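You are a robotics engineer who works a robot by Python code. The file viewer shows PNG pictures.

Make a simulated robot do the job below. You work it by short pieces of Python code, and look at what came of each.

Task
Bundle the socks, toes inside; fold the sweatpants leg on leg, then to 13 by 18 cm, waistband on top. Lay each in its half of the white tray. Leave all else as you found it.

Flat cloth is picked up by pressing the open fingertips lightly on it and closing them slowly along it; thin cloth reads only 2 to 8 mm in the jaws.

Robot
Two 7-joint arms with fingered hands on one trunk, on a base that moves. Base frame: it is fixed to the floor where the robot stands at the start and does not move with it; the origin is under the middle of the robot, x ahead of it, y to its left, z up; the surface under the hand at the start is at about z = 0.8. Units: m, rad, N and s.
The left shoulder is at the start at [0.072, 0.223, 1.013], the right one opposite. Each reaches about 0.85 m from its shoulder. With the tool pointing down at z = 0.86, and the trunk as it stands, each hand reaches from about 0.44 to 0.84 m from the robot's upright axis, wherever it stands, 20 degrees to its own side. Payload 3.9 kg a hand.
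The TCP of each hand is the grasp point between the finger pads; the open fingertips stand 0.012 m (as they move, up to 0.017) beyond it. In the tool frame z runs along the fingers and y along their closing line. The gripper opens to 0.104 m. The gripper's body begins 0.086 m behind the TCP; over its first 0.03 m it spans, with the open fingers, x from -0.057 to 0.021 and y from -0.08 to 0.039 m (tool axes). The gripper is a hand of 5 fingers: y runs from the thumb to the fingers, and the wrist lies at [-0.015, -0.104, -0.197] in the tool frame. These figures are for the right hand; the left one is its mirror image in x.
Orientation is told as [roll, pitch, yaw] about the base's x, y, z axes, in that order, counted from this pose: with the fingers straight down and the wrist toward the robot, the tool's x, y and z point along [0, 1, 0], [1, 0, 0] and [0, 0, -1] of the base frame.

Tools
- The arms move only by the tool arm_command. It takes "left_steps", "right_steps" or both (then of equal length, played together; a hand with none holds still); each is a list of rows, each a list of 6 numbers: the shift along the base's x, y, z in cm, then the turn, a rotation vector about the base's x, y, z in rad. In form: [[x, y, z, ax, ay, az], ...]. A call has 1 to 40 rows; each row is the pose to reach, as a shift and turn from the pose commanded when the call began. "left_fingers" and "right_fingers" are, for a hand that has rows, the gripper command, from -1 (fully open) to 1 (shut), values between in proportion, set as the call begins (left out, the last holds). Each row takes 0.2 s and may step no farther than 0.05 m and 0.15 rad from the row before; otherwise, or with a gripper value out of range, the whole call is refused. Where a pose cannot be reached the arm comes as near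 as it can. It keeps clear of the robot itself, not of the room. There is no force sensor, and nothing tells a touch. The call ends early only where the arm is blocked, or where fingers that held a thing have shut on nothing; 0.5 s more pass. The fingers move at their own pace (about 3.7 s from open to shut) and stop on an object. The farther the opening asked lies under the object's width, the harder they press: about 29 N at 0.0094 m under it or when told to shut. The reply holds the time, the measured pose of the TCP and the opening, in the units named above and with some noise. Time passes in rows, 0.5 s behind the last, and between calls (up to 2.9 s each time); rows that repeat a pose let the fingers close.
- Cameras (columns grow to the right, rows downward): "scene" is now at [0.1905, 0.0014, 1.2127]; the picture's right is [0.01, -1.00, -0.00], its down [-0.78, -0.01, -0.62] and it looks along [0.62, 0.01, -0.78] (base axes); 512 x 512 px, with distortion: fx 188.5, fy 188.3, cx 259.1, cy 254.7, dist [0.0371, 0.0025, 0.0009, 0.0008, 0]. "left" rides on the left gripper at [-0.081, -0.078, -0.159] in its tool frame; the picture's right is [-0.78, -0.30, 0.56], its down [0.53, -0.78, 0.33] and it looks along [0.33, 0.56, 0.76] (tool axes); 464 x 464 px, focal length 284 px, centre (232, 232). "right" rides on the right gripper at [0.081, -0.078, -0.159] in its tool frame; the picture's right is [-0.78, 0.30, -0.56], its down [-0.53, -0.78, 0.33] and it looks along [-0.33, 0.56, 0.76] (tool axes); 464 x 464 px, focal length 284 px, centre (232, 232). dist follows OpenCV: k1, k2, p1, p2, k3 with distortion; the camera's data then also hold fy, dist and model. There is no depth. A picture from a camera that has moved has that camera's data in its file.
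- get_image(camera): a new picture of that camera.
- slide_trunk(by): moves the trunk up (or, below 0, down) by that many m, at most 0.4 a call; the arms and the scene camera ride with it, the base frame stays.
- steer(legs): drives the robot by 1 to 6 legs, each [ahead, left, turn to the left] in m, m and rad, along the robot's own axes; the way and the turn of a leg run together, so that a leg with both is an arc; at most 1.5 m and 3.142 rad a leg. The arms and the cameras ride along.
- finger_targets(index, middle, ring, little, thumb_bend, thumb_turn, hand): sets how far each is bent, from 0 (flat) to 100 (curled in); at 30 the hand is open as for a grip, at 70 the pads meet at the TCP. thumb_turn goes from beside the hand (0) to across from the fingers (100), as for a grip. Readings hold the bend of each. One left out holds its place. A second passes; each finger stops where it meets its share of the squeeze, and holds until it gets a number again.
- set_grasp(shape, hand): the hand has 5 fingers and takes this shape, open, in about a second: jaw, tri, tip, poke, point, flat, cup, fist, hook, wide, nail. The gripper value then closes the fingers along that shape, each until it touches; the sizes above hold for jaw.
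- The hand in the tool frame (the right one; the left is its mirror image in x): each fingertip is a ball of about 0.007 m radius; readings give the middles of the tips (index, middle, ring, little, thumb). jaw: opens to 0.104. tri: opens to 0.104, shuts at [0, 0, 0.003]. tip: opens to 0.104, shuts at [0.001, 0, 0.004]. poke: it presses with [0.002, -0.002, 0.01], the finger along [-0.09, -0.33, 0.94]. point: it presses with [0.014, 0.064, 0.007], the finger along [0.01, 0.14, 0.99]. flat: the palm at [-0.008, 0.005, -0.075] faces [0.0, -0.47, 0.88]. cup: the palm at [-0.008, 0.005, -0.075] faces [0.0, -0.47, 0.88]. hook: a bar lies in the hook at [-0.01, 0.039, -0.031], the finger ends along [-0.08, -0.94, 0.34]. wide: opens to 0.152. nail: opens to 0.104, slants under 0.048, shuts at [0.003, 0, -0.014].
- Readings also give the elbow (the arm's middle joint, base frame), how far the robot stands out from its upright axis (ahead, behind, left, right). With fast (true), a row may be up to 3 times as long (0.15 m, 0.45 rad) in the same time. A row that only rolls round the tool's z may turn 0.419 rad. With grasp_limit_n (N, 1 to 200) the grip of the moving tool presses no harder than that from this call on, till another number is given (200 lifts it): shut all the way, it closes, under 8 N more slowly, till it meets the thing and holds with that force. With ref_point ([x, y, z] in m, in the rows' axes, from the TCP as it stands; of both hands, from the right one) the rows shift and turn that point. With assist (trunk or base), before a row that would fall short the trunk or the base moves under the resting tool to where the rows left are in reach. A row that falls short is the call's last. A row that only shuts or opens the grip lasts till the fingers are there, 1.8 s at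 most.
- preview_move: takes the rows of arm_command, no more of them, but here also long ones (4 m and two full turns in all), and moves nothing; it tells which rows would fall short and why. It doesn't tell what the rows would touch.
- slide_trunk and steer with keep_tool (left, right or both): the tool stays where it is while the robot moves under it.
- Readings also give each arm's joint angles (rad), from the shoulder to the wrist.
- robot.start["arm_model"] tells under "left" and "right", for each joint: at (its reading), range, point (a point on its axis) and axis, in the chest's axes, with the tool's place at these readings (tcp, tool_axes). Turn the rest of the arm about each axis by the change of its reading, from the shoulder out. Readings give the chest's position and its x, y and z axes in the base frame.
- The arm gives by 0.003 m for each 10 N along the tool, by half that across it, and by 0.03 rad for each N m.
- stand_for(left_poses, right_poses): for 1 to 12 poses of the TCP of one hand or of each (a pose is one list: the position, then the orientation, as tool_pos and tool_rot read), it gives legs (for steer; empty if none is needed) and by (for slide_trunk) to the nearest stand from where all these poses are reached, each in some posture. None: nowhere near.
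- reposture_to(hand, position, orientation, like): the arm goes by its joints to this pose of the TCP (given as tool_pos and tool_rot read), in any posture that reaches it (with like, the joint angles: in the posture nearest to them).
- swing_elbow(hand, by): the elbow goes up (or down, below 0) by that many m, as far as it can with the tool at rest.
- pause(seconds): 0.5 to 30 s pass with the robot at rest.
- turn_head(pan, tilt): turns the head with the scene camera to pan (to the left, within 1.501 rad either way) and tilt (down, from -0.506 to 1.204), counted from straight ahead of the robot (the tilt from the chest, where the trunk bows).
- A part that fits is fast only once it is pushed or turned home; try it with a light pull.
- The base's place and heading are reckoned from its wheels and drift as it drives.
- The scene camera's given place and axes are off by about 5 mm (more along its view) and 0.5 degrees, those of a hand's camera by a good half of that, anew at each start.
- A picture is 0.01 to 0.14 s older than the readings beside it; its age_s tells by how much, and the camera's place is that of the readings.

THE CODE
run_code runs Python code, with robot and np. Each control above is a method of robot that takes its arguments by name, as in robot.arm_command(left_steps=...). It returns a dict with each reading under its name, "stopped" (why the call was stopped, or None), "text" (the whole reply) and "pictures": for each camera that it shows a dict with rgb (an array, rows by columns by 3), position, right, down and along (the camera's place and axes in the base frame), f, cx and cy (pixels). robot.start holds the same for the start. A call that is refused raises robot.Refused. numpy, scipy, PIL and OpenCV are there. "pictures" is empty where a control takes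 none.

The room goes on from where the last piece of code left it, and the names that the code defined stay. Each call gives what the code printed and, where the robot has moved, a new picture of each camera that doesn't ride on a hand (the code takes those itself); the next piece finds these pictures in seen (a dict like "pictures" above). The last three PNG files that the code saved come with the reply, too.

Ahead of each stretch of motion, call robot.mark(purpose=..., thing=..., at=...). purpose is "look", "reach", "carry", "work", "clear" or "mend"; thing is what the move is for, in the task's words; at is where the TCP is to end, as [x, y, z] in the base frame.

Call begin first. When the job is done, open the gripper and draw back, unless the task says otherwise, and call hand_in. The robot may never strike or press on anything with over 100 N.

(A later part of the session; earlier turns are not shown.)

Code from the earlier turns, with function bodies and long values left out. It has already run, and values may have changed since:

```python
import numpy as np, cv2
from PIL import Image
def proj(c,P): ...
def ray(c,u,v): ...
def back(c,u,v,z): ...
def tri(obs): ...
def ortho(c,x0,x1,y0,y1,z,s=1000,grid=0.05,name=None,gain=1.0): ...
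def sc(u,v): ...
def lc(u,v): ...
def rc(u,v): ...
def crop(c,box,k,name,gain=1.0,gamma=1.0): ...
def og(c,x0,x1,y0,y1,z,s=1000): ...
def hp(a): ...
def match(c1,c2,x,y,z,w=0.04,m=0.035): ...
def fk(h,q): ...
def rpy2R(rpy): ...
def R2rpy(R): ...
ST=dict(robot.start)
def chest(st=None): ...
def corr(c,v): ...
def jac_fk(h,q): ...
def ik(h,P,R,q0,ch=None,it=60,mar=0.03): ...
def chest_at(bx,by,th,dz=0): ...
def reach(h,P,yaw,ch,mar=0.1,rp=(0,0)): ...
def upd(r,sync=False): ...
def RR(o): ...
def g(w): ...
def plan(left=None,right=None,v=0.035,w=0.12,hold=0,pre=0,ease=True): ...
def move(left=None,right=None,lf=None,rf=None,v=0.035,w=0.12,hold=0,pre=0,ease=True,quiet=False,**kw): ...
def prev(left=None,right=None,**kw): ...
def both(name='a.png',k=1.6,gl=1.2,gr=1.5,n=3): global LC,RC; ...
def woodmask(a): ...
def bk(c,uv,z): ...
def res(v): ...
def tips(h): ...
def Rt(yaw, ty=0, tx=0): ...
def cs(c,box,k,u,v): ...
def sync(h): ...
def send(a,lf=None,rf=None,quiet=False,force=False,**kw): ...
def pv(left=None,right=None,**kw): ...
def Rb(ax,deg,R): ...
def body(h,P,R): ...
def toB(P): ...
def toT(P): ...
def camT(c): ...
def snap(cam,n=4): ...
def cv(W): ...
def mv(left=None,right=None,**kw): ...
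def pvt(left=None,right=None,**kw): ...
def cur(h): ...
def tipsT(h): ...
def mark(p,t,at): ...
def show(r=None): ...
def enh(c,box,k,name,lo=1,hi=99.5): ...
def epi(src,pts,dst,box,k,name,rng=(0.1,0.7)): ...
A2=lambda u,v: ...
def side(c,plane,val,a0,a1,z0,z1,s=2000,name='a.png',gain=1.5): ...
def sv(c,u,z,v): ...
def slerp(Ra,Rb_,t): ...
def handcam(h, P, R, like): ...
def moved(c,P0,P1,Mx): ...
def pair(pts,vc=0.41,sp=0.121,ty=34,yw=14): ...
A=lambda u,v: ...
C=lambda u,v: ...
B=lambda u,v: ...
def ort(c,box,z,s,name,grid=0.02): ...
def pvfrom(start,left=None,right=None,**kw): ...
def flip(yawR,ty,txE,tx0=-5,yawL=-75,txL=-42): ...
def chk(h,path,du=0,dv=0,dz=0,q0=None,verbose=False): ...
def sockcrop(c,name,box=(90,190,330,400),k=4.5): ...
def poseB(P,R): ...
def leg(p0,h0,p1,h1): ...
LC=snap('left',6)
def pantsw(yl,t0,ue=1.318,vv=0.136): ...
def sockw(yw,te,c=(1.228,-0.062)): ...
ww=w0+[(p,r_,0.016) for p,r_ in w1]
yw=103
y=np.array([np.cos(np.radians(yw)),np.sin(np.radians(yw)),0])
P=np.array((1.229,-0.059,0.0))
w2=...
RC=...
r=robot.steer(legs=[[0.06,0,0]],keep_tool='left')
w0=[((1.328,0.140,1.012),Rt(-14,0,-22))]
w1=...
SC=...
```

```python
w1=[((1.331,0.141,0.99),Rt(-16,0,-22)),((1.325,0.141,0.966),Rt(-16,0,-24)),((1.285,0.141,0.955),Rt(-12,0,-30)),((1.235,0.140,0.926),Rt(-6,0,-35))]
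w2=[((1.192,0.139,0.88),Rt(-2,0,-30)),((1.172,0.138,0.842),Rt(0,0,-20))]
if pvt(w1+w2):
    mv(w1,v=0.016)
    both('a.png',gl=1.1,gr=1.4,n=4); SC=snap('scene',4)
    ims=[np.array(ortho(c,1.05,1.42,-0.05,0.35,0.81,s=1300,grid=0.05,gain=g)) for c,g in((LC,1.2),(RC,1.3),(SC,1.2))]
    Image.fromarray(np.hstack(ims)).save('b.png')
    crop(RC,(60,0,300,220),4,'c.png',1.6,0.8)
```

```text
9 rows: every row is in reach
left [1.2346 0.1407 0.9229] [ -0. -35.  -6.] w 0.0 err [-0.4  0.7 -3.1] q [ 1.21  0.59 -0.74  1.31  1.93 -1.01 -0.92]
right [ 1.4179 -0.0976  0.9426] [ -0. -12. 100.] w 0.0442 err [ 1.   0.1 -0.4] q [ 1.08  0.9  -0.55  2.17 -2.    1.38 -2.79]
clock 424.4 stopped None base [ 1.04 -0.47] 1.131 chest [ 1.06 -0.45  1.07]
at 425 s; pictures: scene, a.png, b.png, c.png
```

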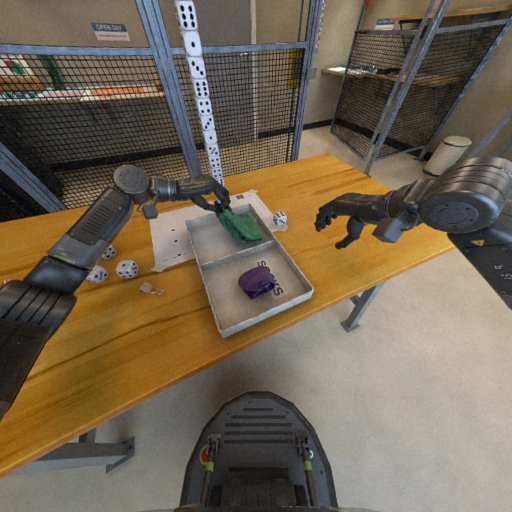

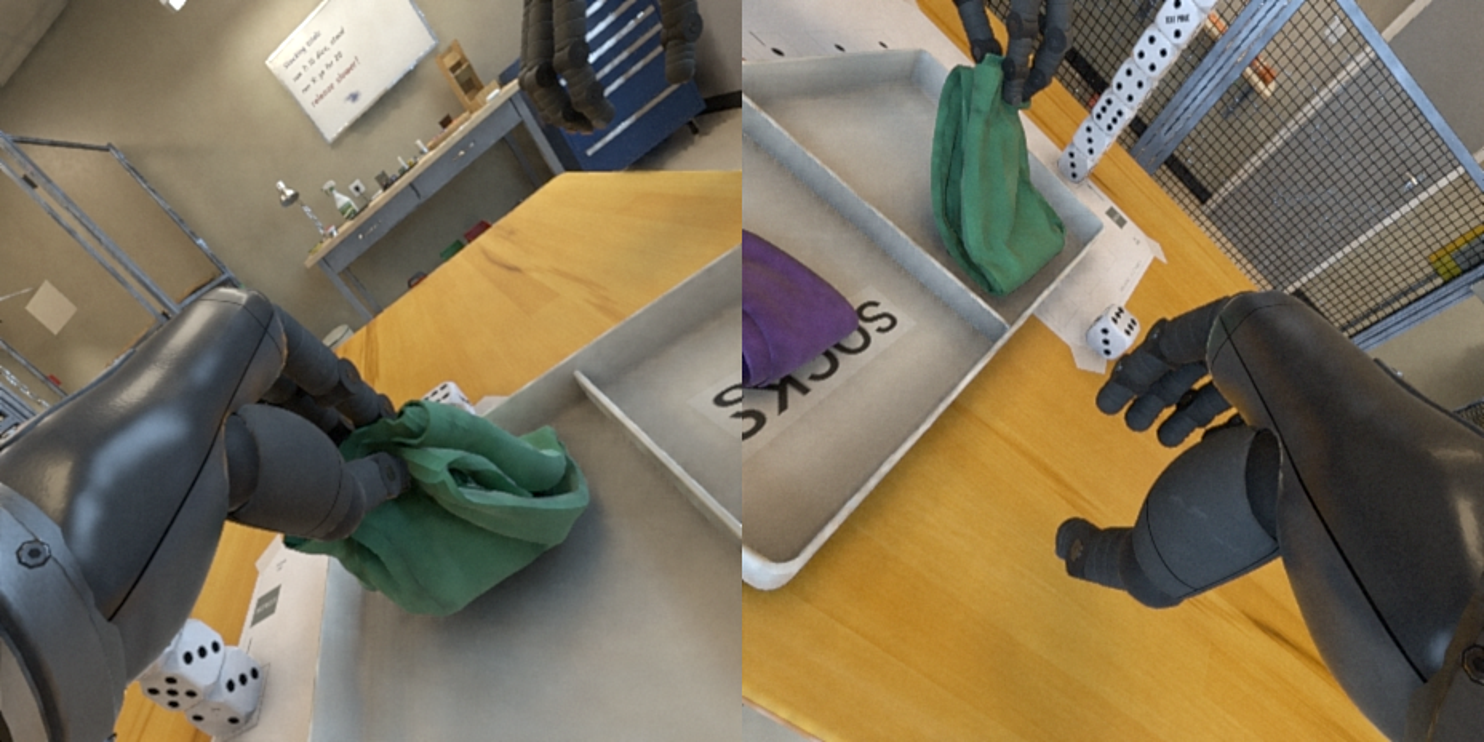

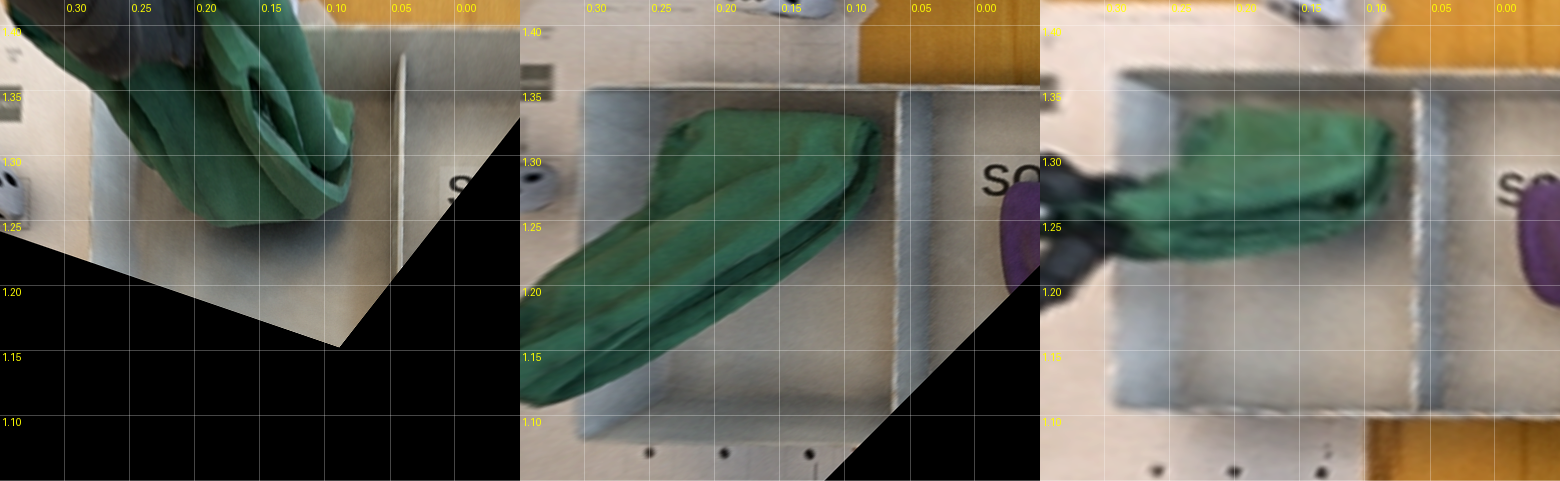

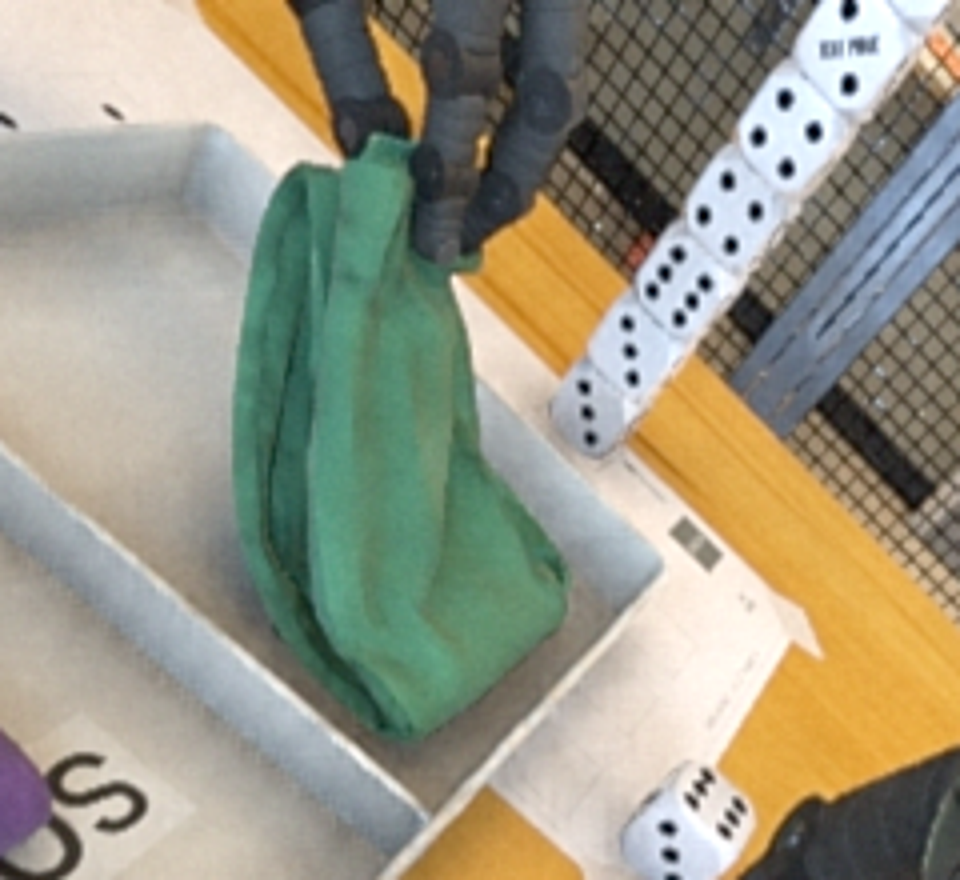

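```python
w2=[((1.198,0.139,0.885),Rt(-3,0,-33)),((1.180,0.138,0.855),Rt(-1,0,-28)),((1.178,0.138,0.838),Rt(0,0,-23))]
print(body('left',*w2[-1]))
mv(w2,v=0.014)
print(tipsT('left'))
both('a.png',gl=1.1,gr=1.4,n=4); SC=snap('scene',4)
ims=[np.array(ortho(c,1.05,1.42,-0.05,0.35,0.815,s=1300,grid=0.05,gain=g)) for c,g in((LC,1.2),(RC,1.3),(SC,1.2))]
Image.fromarray(np.hstack(ims)).save('b.png')
crop(RC,(0,0,260,220),4,'c.png',1.6,0.8)
```

```text
{'wrist': [1.005, 0.153, 0.979], 'cam': [1.044, 0.057, 0.954], 'knI': [1.192, 0.114, 0.92], 'knL': [1.187, 0.196, 0.918], 'pipI': [1.21, 0.12, 0.89], 'pipL': [1.204, 0.19, 0.892], 'thb': [1.084, 0.128, 0.885], 'ring': [1.183, 0.166, 0.84], 'little': [1.178, 0.181, 0.851]}
left [1.178  0.1389 0.8372] [  0. -23.  -0.] w 0.0 err [-0.   0.9 -0.8] q [ 1.1   0.74 -0.84  1.45  1.78 -0.93 -0.82]
right [ 1.4178 -0.0979  0.9428] [ -0. -12. 100.] w 0.0442 err [ 0.9 -0.3 -0.2] q [ 1.08  0.9  -0.55  2.17 -2.    1.38 -2.79]
clock 426.8 stopped None base [ 1.04 -0.47] 1.131 chest [ 1.06  -0.451  1.07 ]
[[1.186 0.131 0.835]
 [1.184 0.152 0.835]
 [1.178 0.167 0.838]
 [1.174 0.182 0.85 ]
 [1.17  0.139 0.83 ]]
at 427 s; pictures: scene, a.png, b.png, c.png
```

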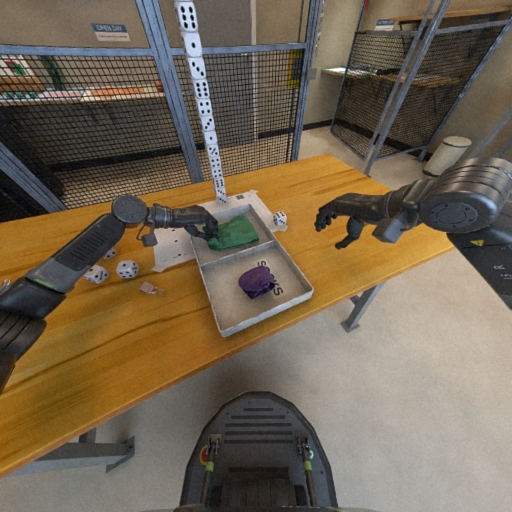

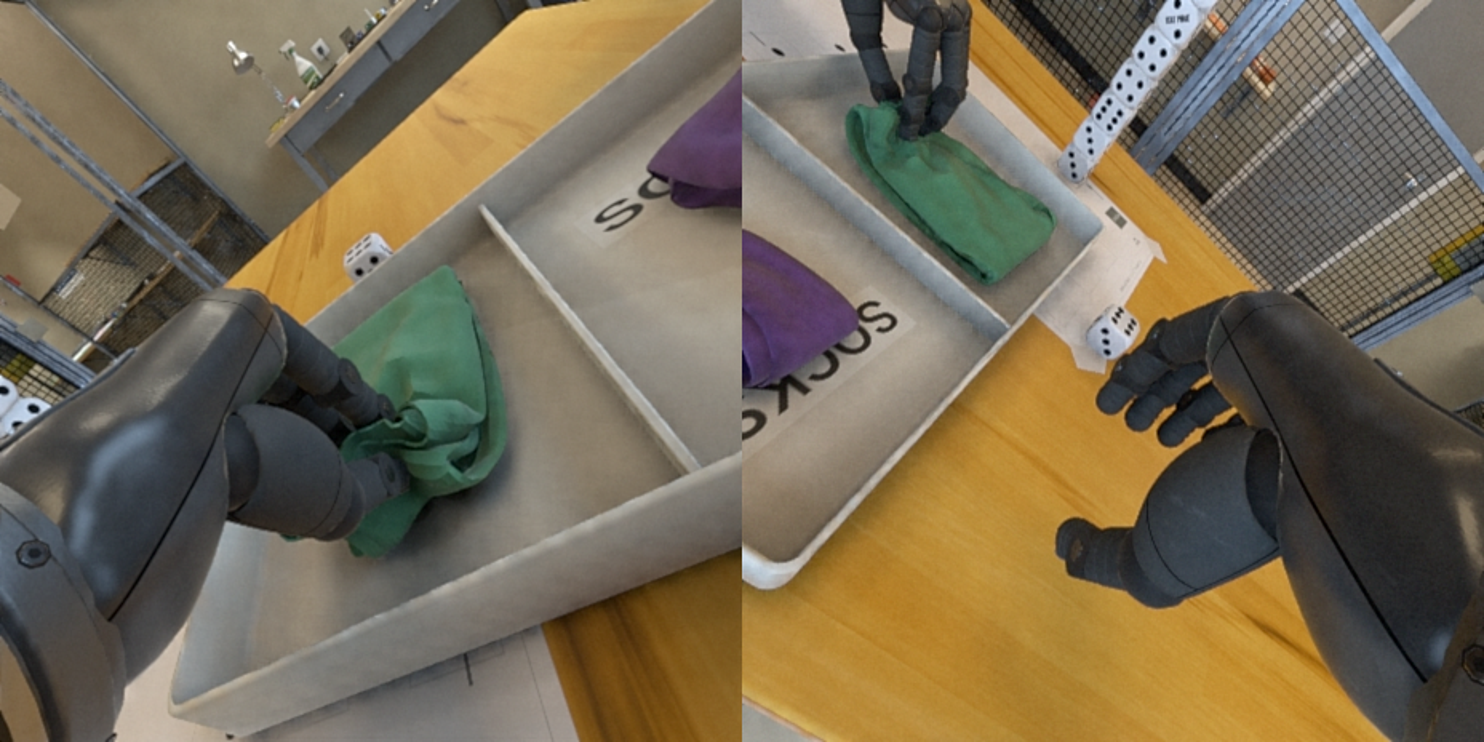

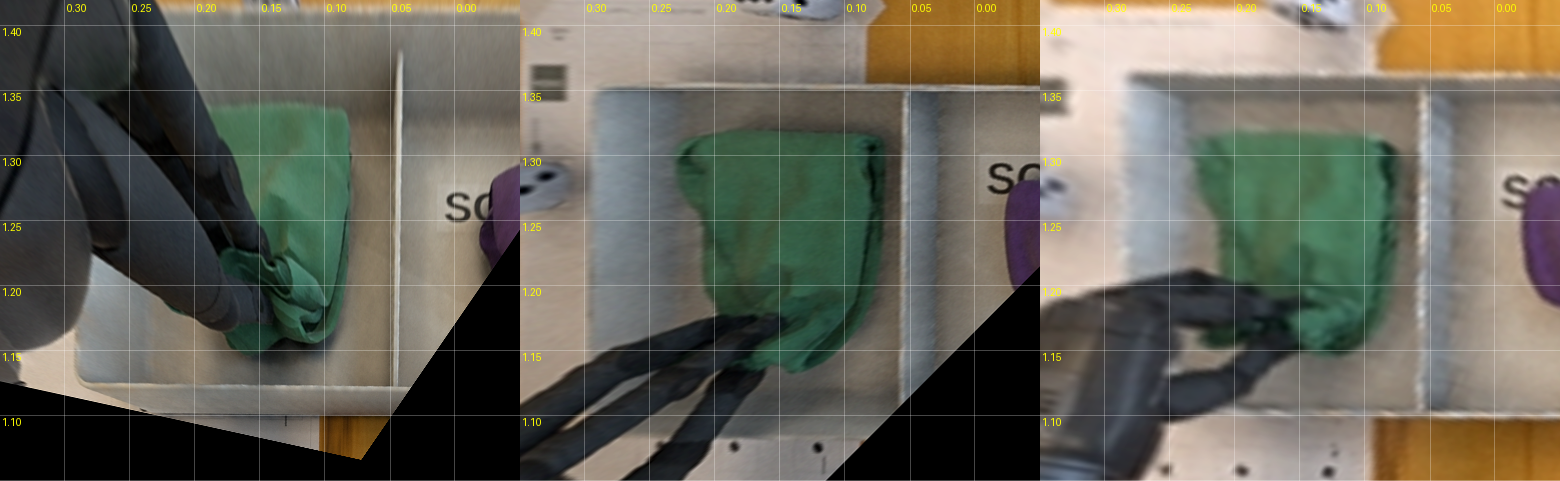

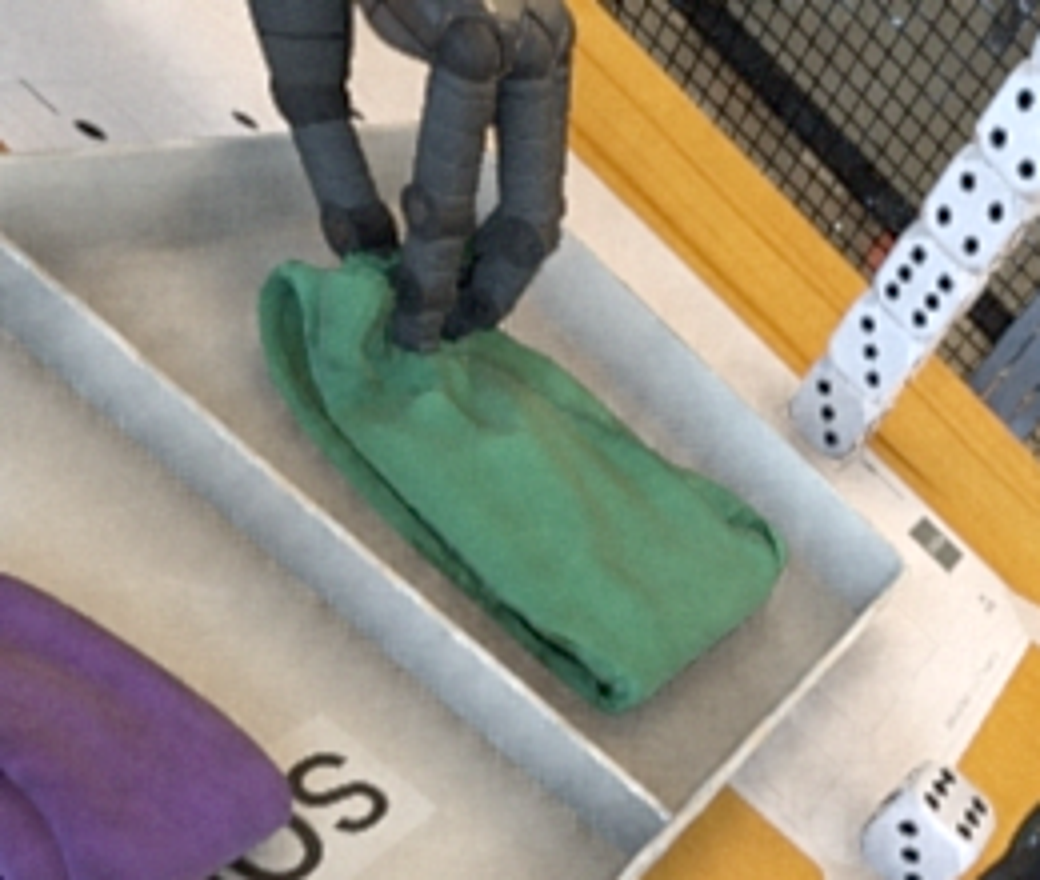

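```python
w3=[((1.167,0.138,0.840),Rt(0,0,-14),0.0024),((1.159,0.138,0.857),Rt(0,0,-6),0.009),((1.136,0.138,0.862),Rt(0,0,-5),0.012),((1.11,0.125,0.905),Rt(12,0,-5)),((1.09,0.07,0.965),Rt(35,0,-5))]
mark('clear','sweatpants',w3[-1][0])
if pvt(w3):
    mv(w3,lf=0.03,v=0.035)
    both('a.png',gl=1.1,gr=1.4,n=6); SC=snap('scene',8)
    ims=[np.array(ortho(c,1.08,1.38,0.0,0.28,0.815,s=1900,grid=0.02,gain=g)) for c,g in((LC,1.3),(RC,1.5),(SC,1.4))]
    Image.fromarray(np.hstack(ims)).save('b.png')
    crop(RC,(0,0,260,220),4,'c.png',1.6,0.8)
```

```text
16 rows: every row is in reach
left [1.0895 0.0709 0.9622] [ 0. -5. 35.] w 0.0302 err [-0.5  0.9 -2.8] q [ 1.46  1.02 -0.95  2.06  1.3  -1.31  0.46]
right [ 1.4178 -0.0975  0.9425] [ -0. -12. 100.] w 0.0442 err [ 0.9  0.2 -0.5] q [ 1.08  0.9  -0.55  2.17 -2.    1.38 -2.79]
clock 430.7 stopped None base [ 1.04 -0.47] 1.131 chest [ 1.059 -0.451  1.07 ]
at 431 s; pictures: scene, a.png, b.png, c.png
```

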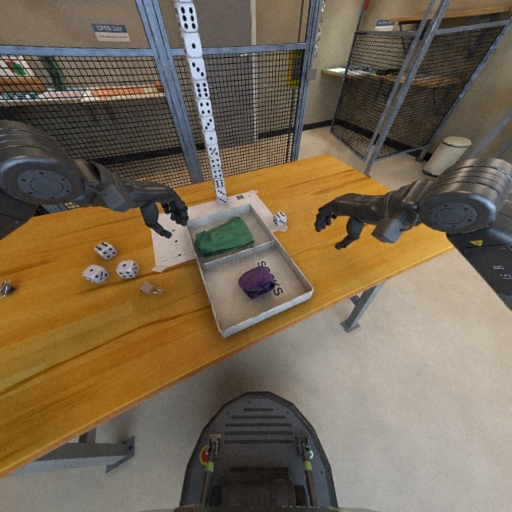

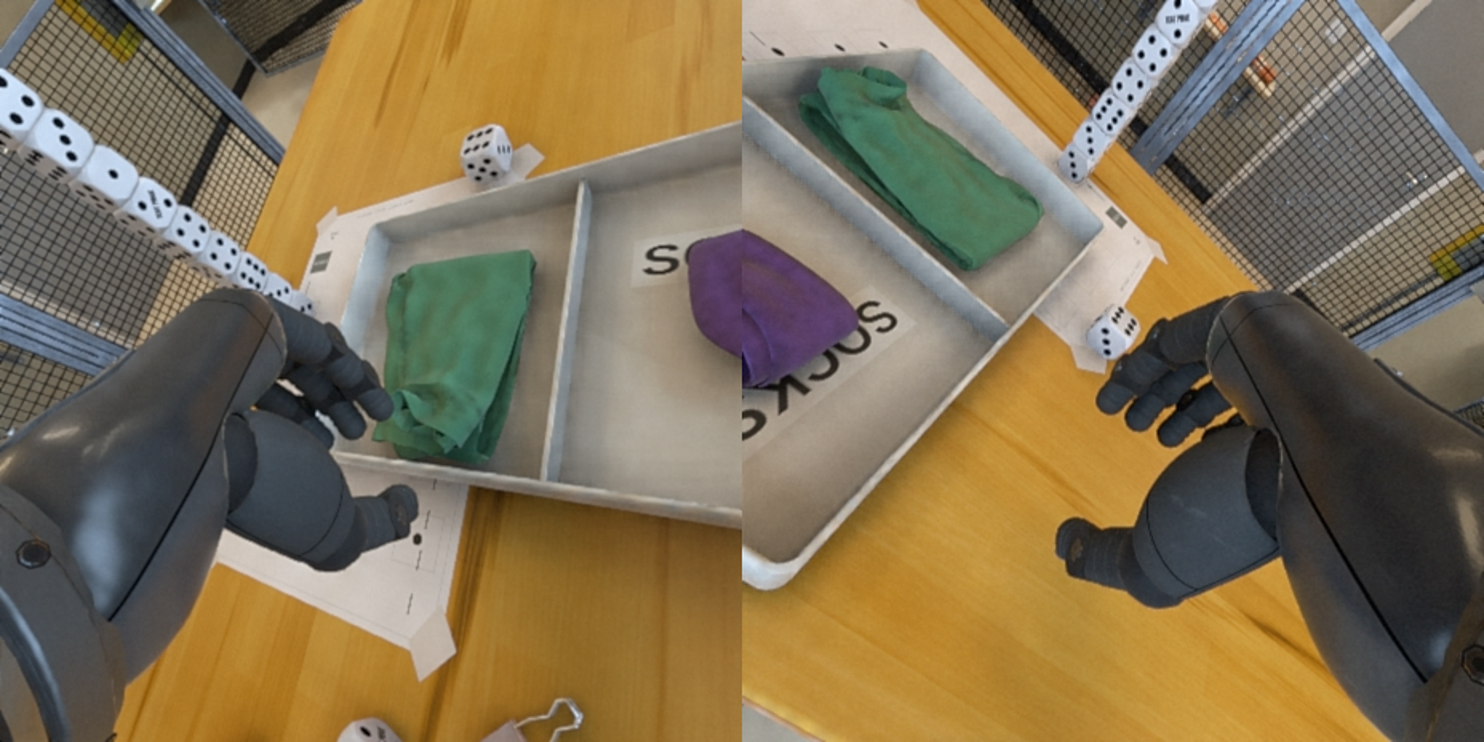

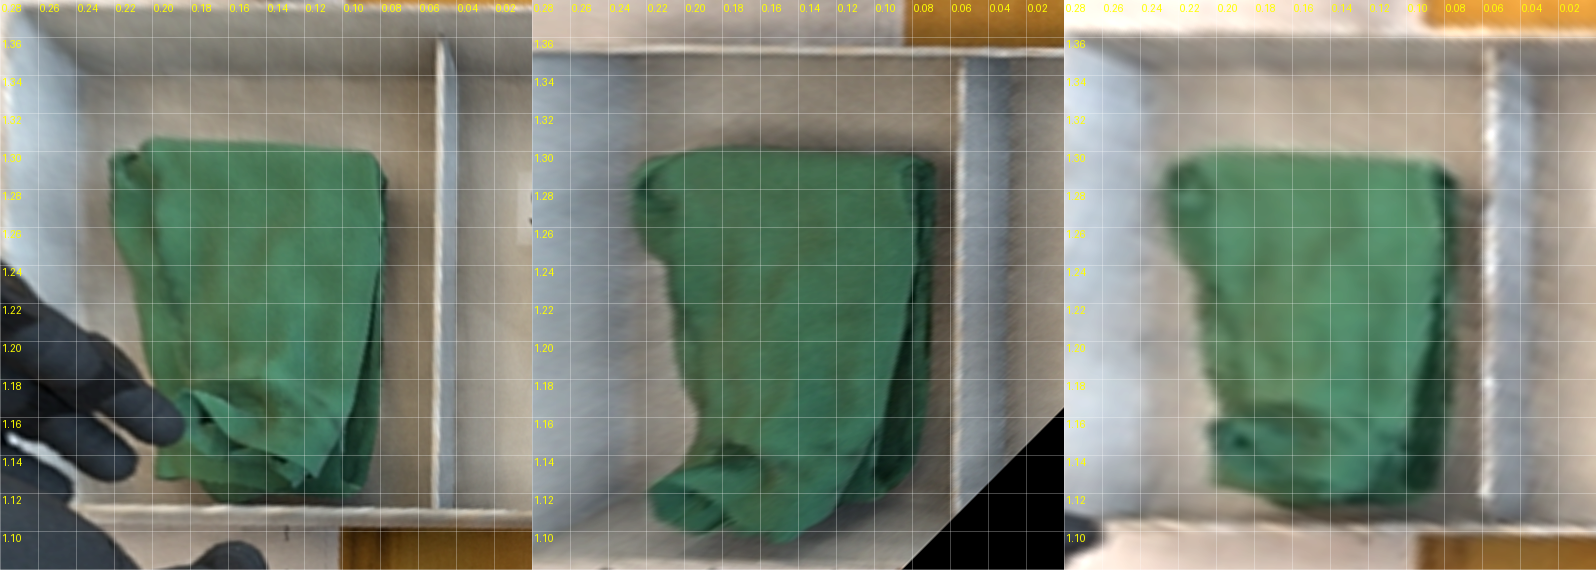

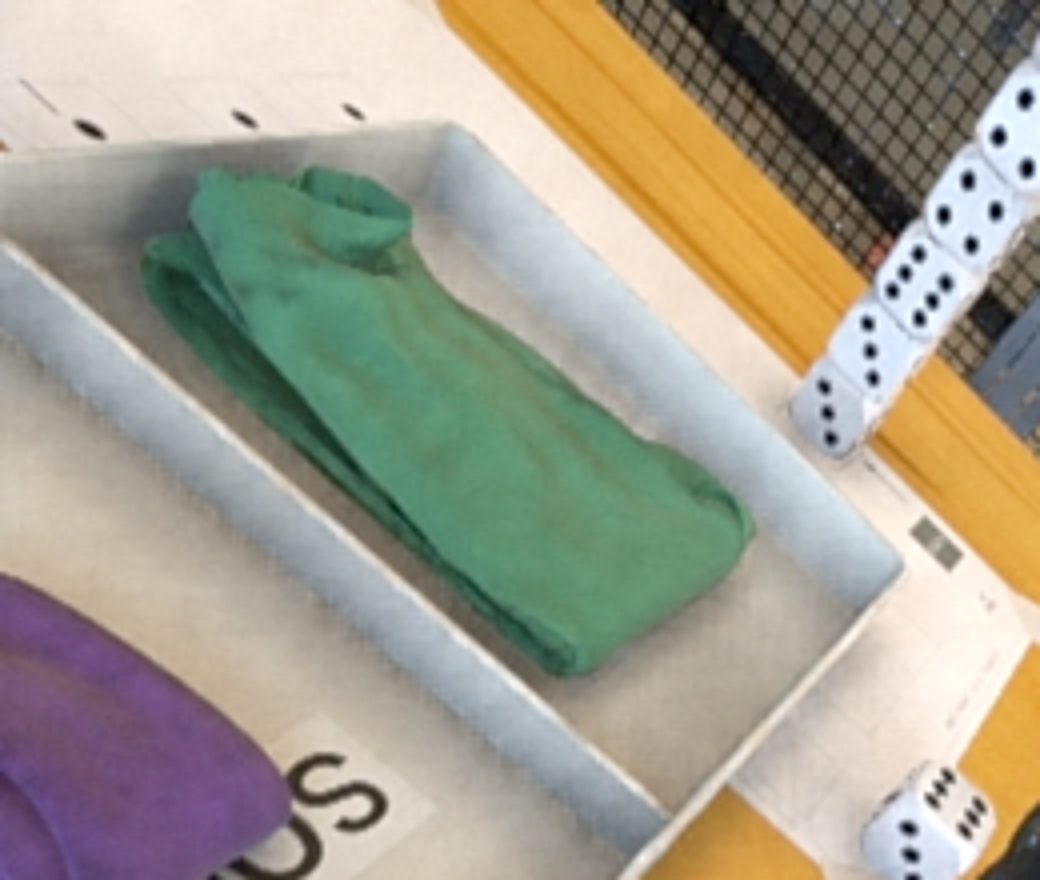

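```python
LC=snap('left',10); RC=snap('right',10); SC=snap('scene',12)
enh(LC,(222,145,347,300),6.5,'a.png'); enh(RC,(25,30,200,180),6,'b.png'); enh(SC,(188,208,262,264),14,'c.png')
print(LC['position'],RC['position'],SC['position'])
```

```text
[ 1.05601848 -0.04935327  1.11502015] [ 1.35597506 -0.21724673  1.07898474] [ 1.11965162 -0.32768886  1.26336503]
at 431 s; pictures: a.png, b.png, c.png
```

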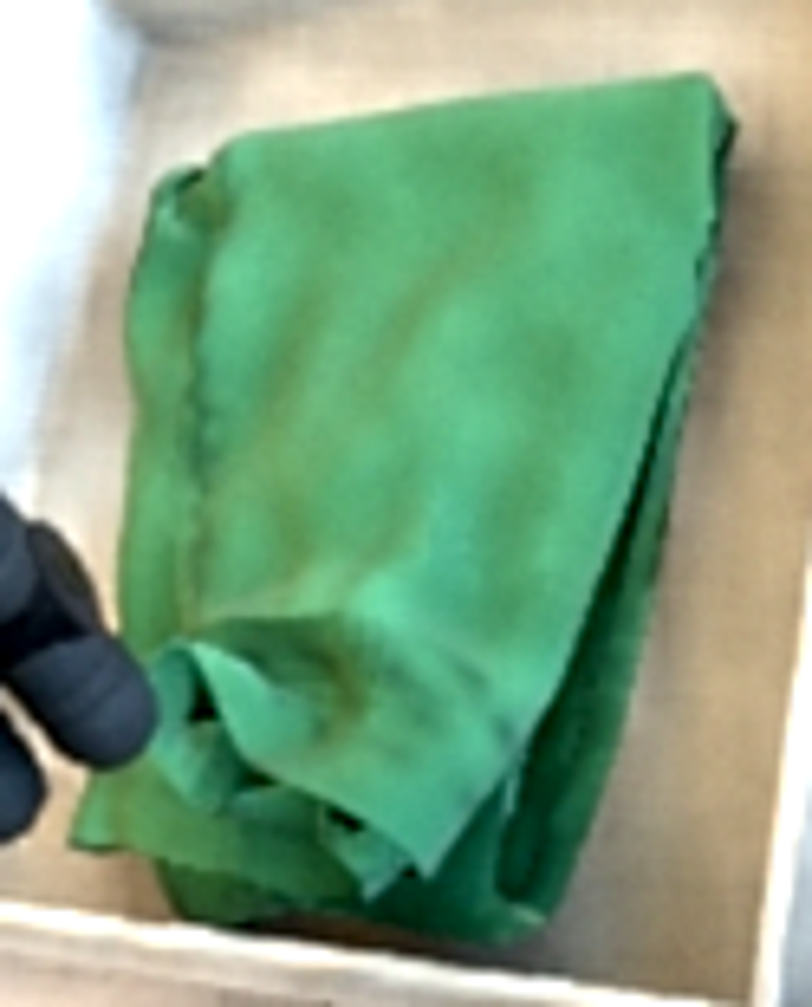

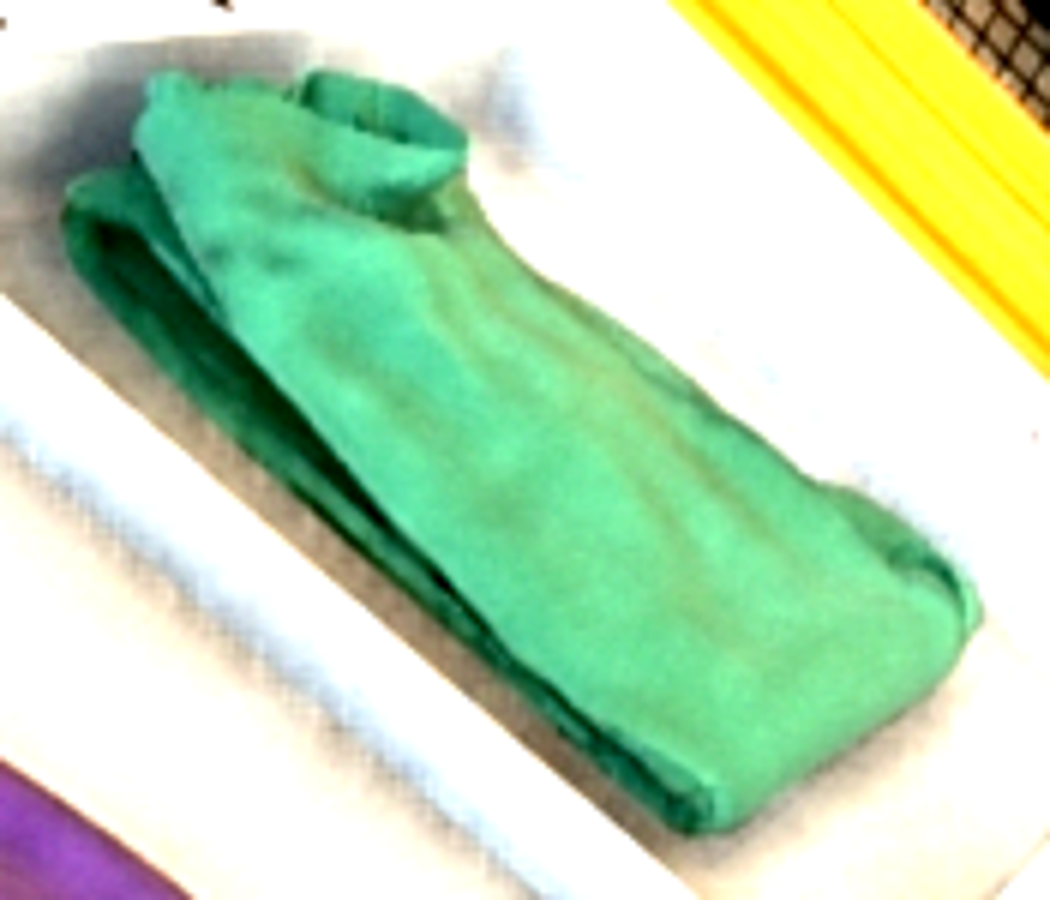

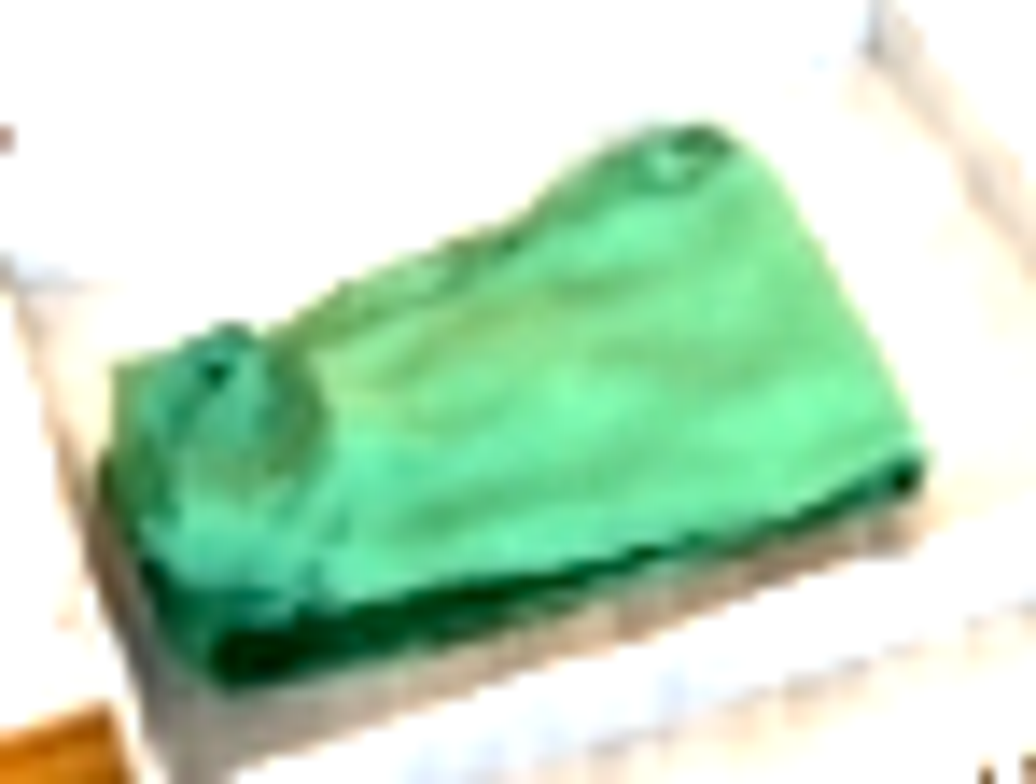

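```python
b1=(222,145);b2=(25,30);b3=(188,208)
pts={}
for n,a,b in [('far right',(735,122),(700,825)),('far right top',(708,78),(720,790)),('far left',(165,185),(975,605)),('near right',(540,925),(68,210)),('band right',(428,878),(138,135)),('band inner',(372,897),(165,75)),('curl',(185,642),(465,150)),('curl2',(215,810),(315,75))]:
    P,e=tri([cs(LC,b1,6.5,*a),cs(RC,b2,6,*b)]); pts[n]=P; print(n,np.round(P,4),e)
# visual hull
def gm(c,col='g'):
    a=c['rgb'].astype(float)
    if col=='g': return (a[...,1]>a[...,0]*1.12)&(a[...,1]>a[...,2]*1.05)
    return (a[...,2]>a[...,1]*1.25)&(a[...,0]>a[...,1]*1.02)
us=np.arange(1.10,1.34,0.002); vs=np.arange(0.05,0.25,0.002); zs=np.arange(0.805,0.87,0.002)
U,V,Z=np.meshgrid(us,vs,zs,indexing='ij'); G=np.stack([U.ravel(),V.ravel(),Z.ravel()],1); ok=np.ones(len(G),bool)
for c in (LC,RC):
    m=gm(c)|(c['rgb'].max(2)<45)|((c is LC)&(c['rgb'].max(2)<75)); uv=np.round(proj(c,G)).astype(int); uv=np.clip(uv,0,m.shape[0]-1); ok&=m[uv[:,1],uv[:,0]]
ok=ok.reshape(U.shape)
for k in range(0,len(zs),3):
    o=ok[:,:,k]
    if o.any():
        iu,iv=np.nonzero(o); rect=cv2.minAreaRect(np.c_[us[iu],vs[iv]].astype(np.float32)*100)
        print(round(zs[k],3),us[iu].min().round(3),us[iu].max().round(3),vs[iv].min().round(3),vs[iv].max().round(3),np.round(rect[1],1))
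```

```text
far right [1.292  0.0804 0.8085] [array([-0.7, -0.5]), array([-0.8,  0.3])]
far right top [1.2923 0.0804 0.8218] [array([0.2, 0.1]), array([ 0.2, -0.1])]
far left [1.2936 0.2157 0.8178] [array([0.2, 0.2]), array([ 0.2, -0.1])]
near right [1.1225 0.0911 0.8144] [array([-0.3, -0.2]), array([-0.4,  0. ])]
band right [1.1243 0.104  0.8316] [array([0.3, 0.2]), array([ 0.3, -0.1])]
band inner [1.1194 0.1116 0.8397] [array([-1.2, -1. ]), array([-1.6,  0.2])]
curl [1.1595 0.1511 0.8526] [array([0.2, 0.2]), array([ 0.2, -0.1])]
curl2 [1.13   0.1415 0.846 ] [array([-0.2, -0.2]), array([-0.3,  0.1])]
0.805 1.1 1.3 0.072 0.232 [16. 20.]
0.811 1.1 1.302 0.07 0.226 [15.7 20. ]
0.817 1.1 1.304 0.068 0.22 [20.4 15.2]
0.823 1.112 1.3 0.064 0.214 [15.  18.8]
0.829 1.112 1.296 0.062 0.208 [14.6 18.4]
0.835 1.114 1.29 0.06 0.196 [13.6 17.6]
0.841 1.12 1.286 0.058 0.186 [13.  16.4]
0.847 1.108 1.28 0.056 0.176 [12.  17.2]
0.853 1.114 1.306 0.05 0.164 [11.3 19.3]
0.859 1.122 1.302 0.05 0.148 [18.   9.8]
0.865 1.128 1.264 0.05 0.154 [ 9.4 14. ]
at 431 s; pictures: none, as the robot has not moved
```

```python
Rs=Rt(5,0,4)
wa=[((1.16,0.115,0.915),Rt(15,0,0)),((1.187,0.133,0.872),Rs,0.022),((1.183,0.135,0.848),Rs,0.012)]
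wb=[((1.160,0.148,0.847),Rs,0.010),((1.138,0.161,0.844),Rs,0.009)]
wc=[((1.134,0.162,0.875),Rs,0.014),((1.11,0.125,0.925),Rt(18,0,0)),((1.09,0.07,0.965),Rt(35,0,-5))]
if pvt(wa+wb+wc):
    mark('work','sweatpants waistband, smooth down',wb[-1][0])
    mv(wa+wb,lf=0.004,v=0.03)
    print(tipsT('left'))
    LC=snap('left',3); RC=snap('right',4)
    crop(RC,(0,0,260,220),4,'a.png',1.6,0.8); crop(LC,(170,150,420,400),4,'b.png',1.5,0.8)
```

```text
21 rows: every row is in reach
left [1.1383 0.1616 0.8414] [0. 4. 5.] w 0.0046 err [ 0.3  0.6 -2.6] q [ 1.4   0.68 -1.06  1.34  1.52 -1.28 -0.5 ]
right [ 1.4179 -0.0977  0.9426] [ -0. -12. 100.] w 0.0442 err [ 0.9 -0.  -0.4] q [ 1.08  0.9  -0.55  2.17 -2.    1.39 -2.79]
clock 434.3 stopped None base [ 1.04 -0.47] 1.131 chest [ 1.06  -0.45   1.069]
[[1.149 0.156 0.838]
 [1.147 0.173 0.837]
 [1.147 0.19  0.84 ]
 [1.146 0.204 0.853]
 [1.128 0.161 0.84 ]]
at 434 s; pictures: scene, a.png, b.png
```

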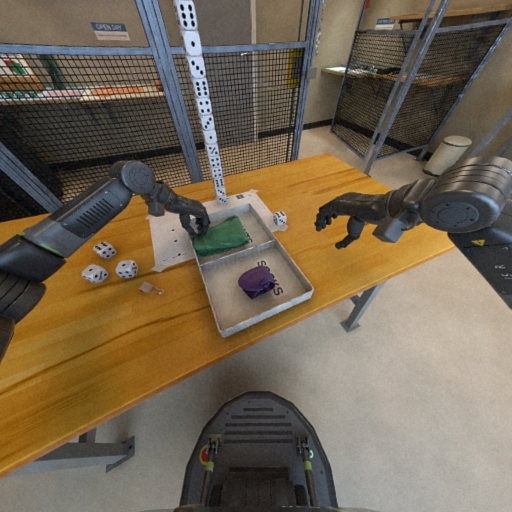

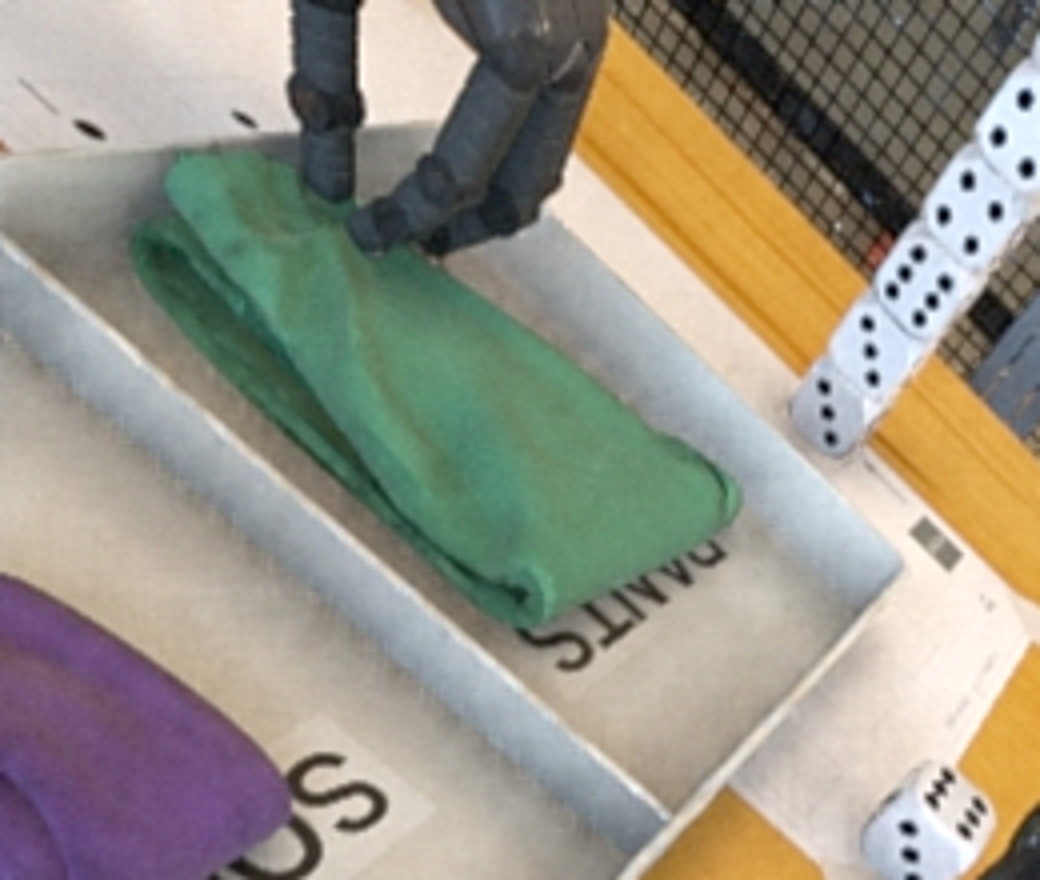

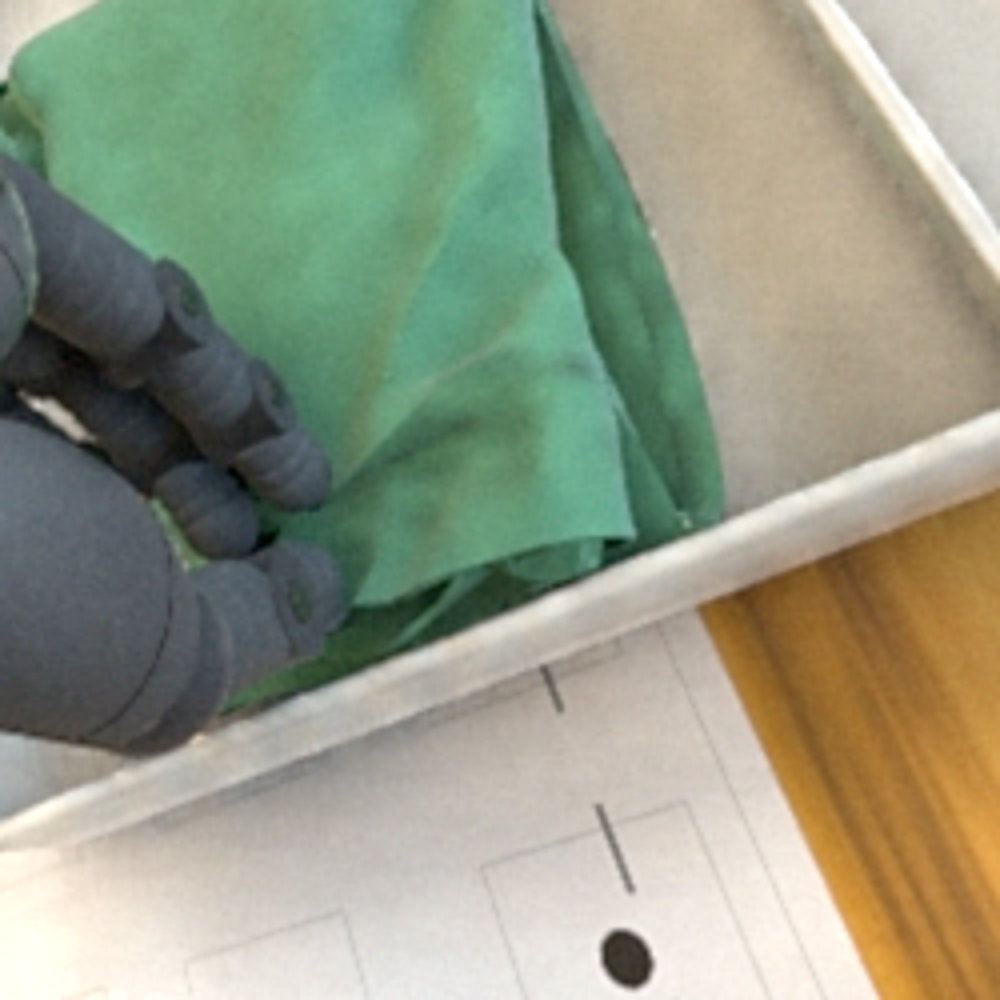

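```python
LC=snap('left',6); RC=snap('right',8); SC=snap('scene',10)
ims=[np.array(ortho(c,1.08,1.38,0.0,0.28,0.815,s=1900,grid=0.02,gain=g)) for c,g in((LC,1.3),(RC,1.5),(SC,1.4))]
Image.fromarray(np.hstack(ims)).save('b.png')
enh(RC,(25,30,200,180),6,'a.png'); crop(LC,(100,50,420,400),3,'c.png',1.5,0.8)
```

```text
at 434 s; pictures: b.png, a.png, c.png
```

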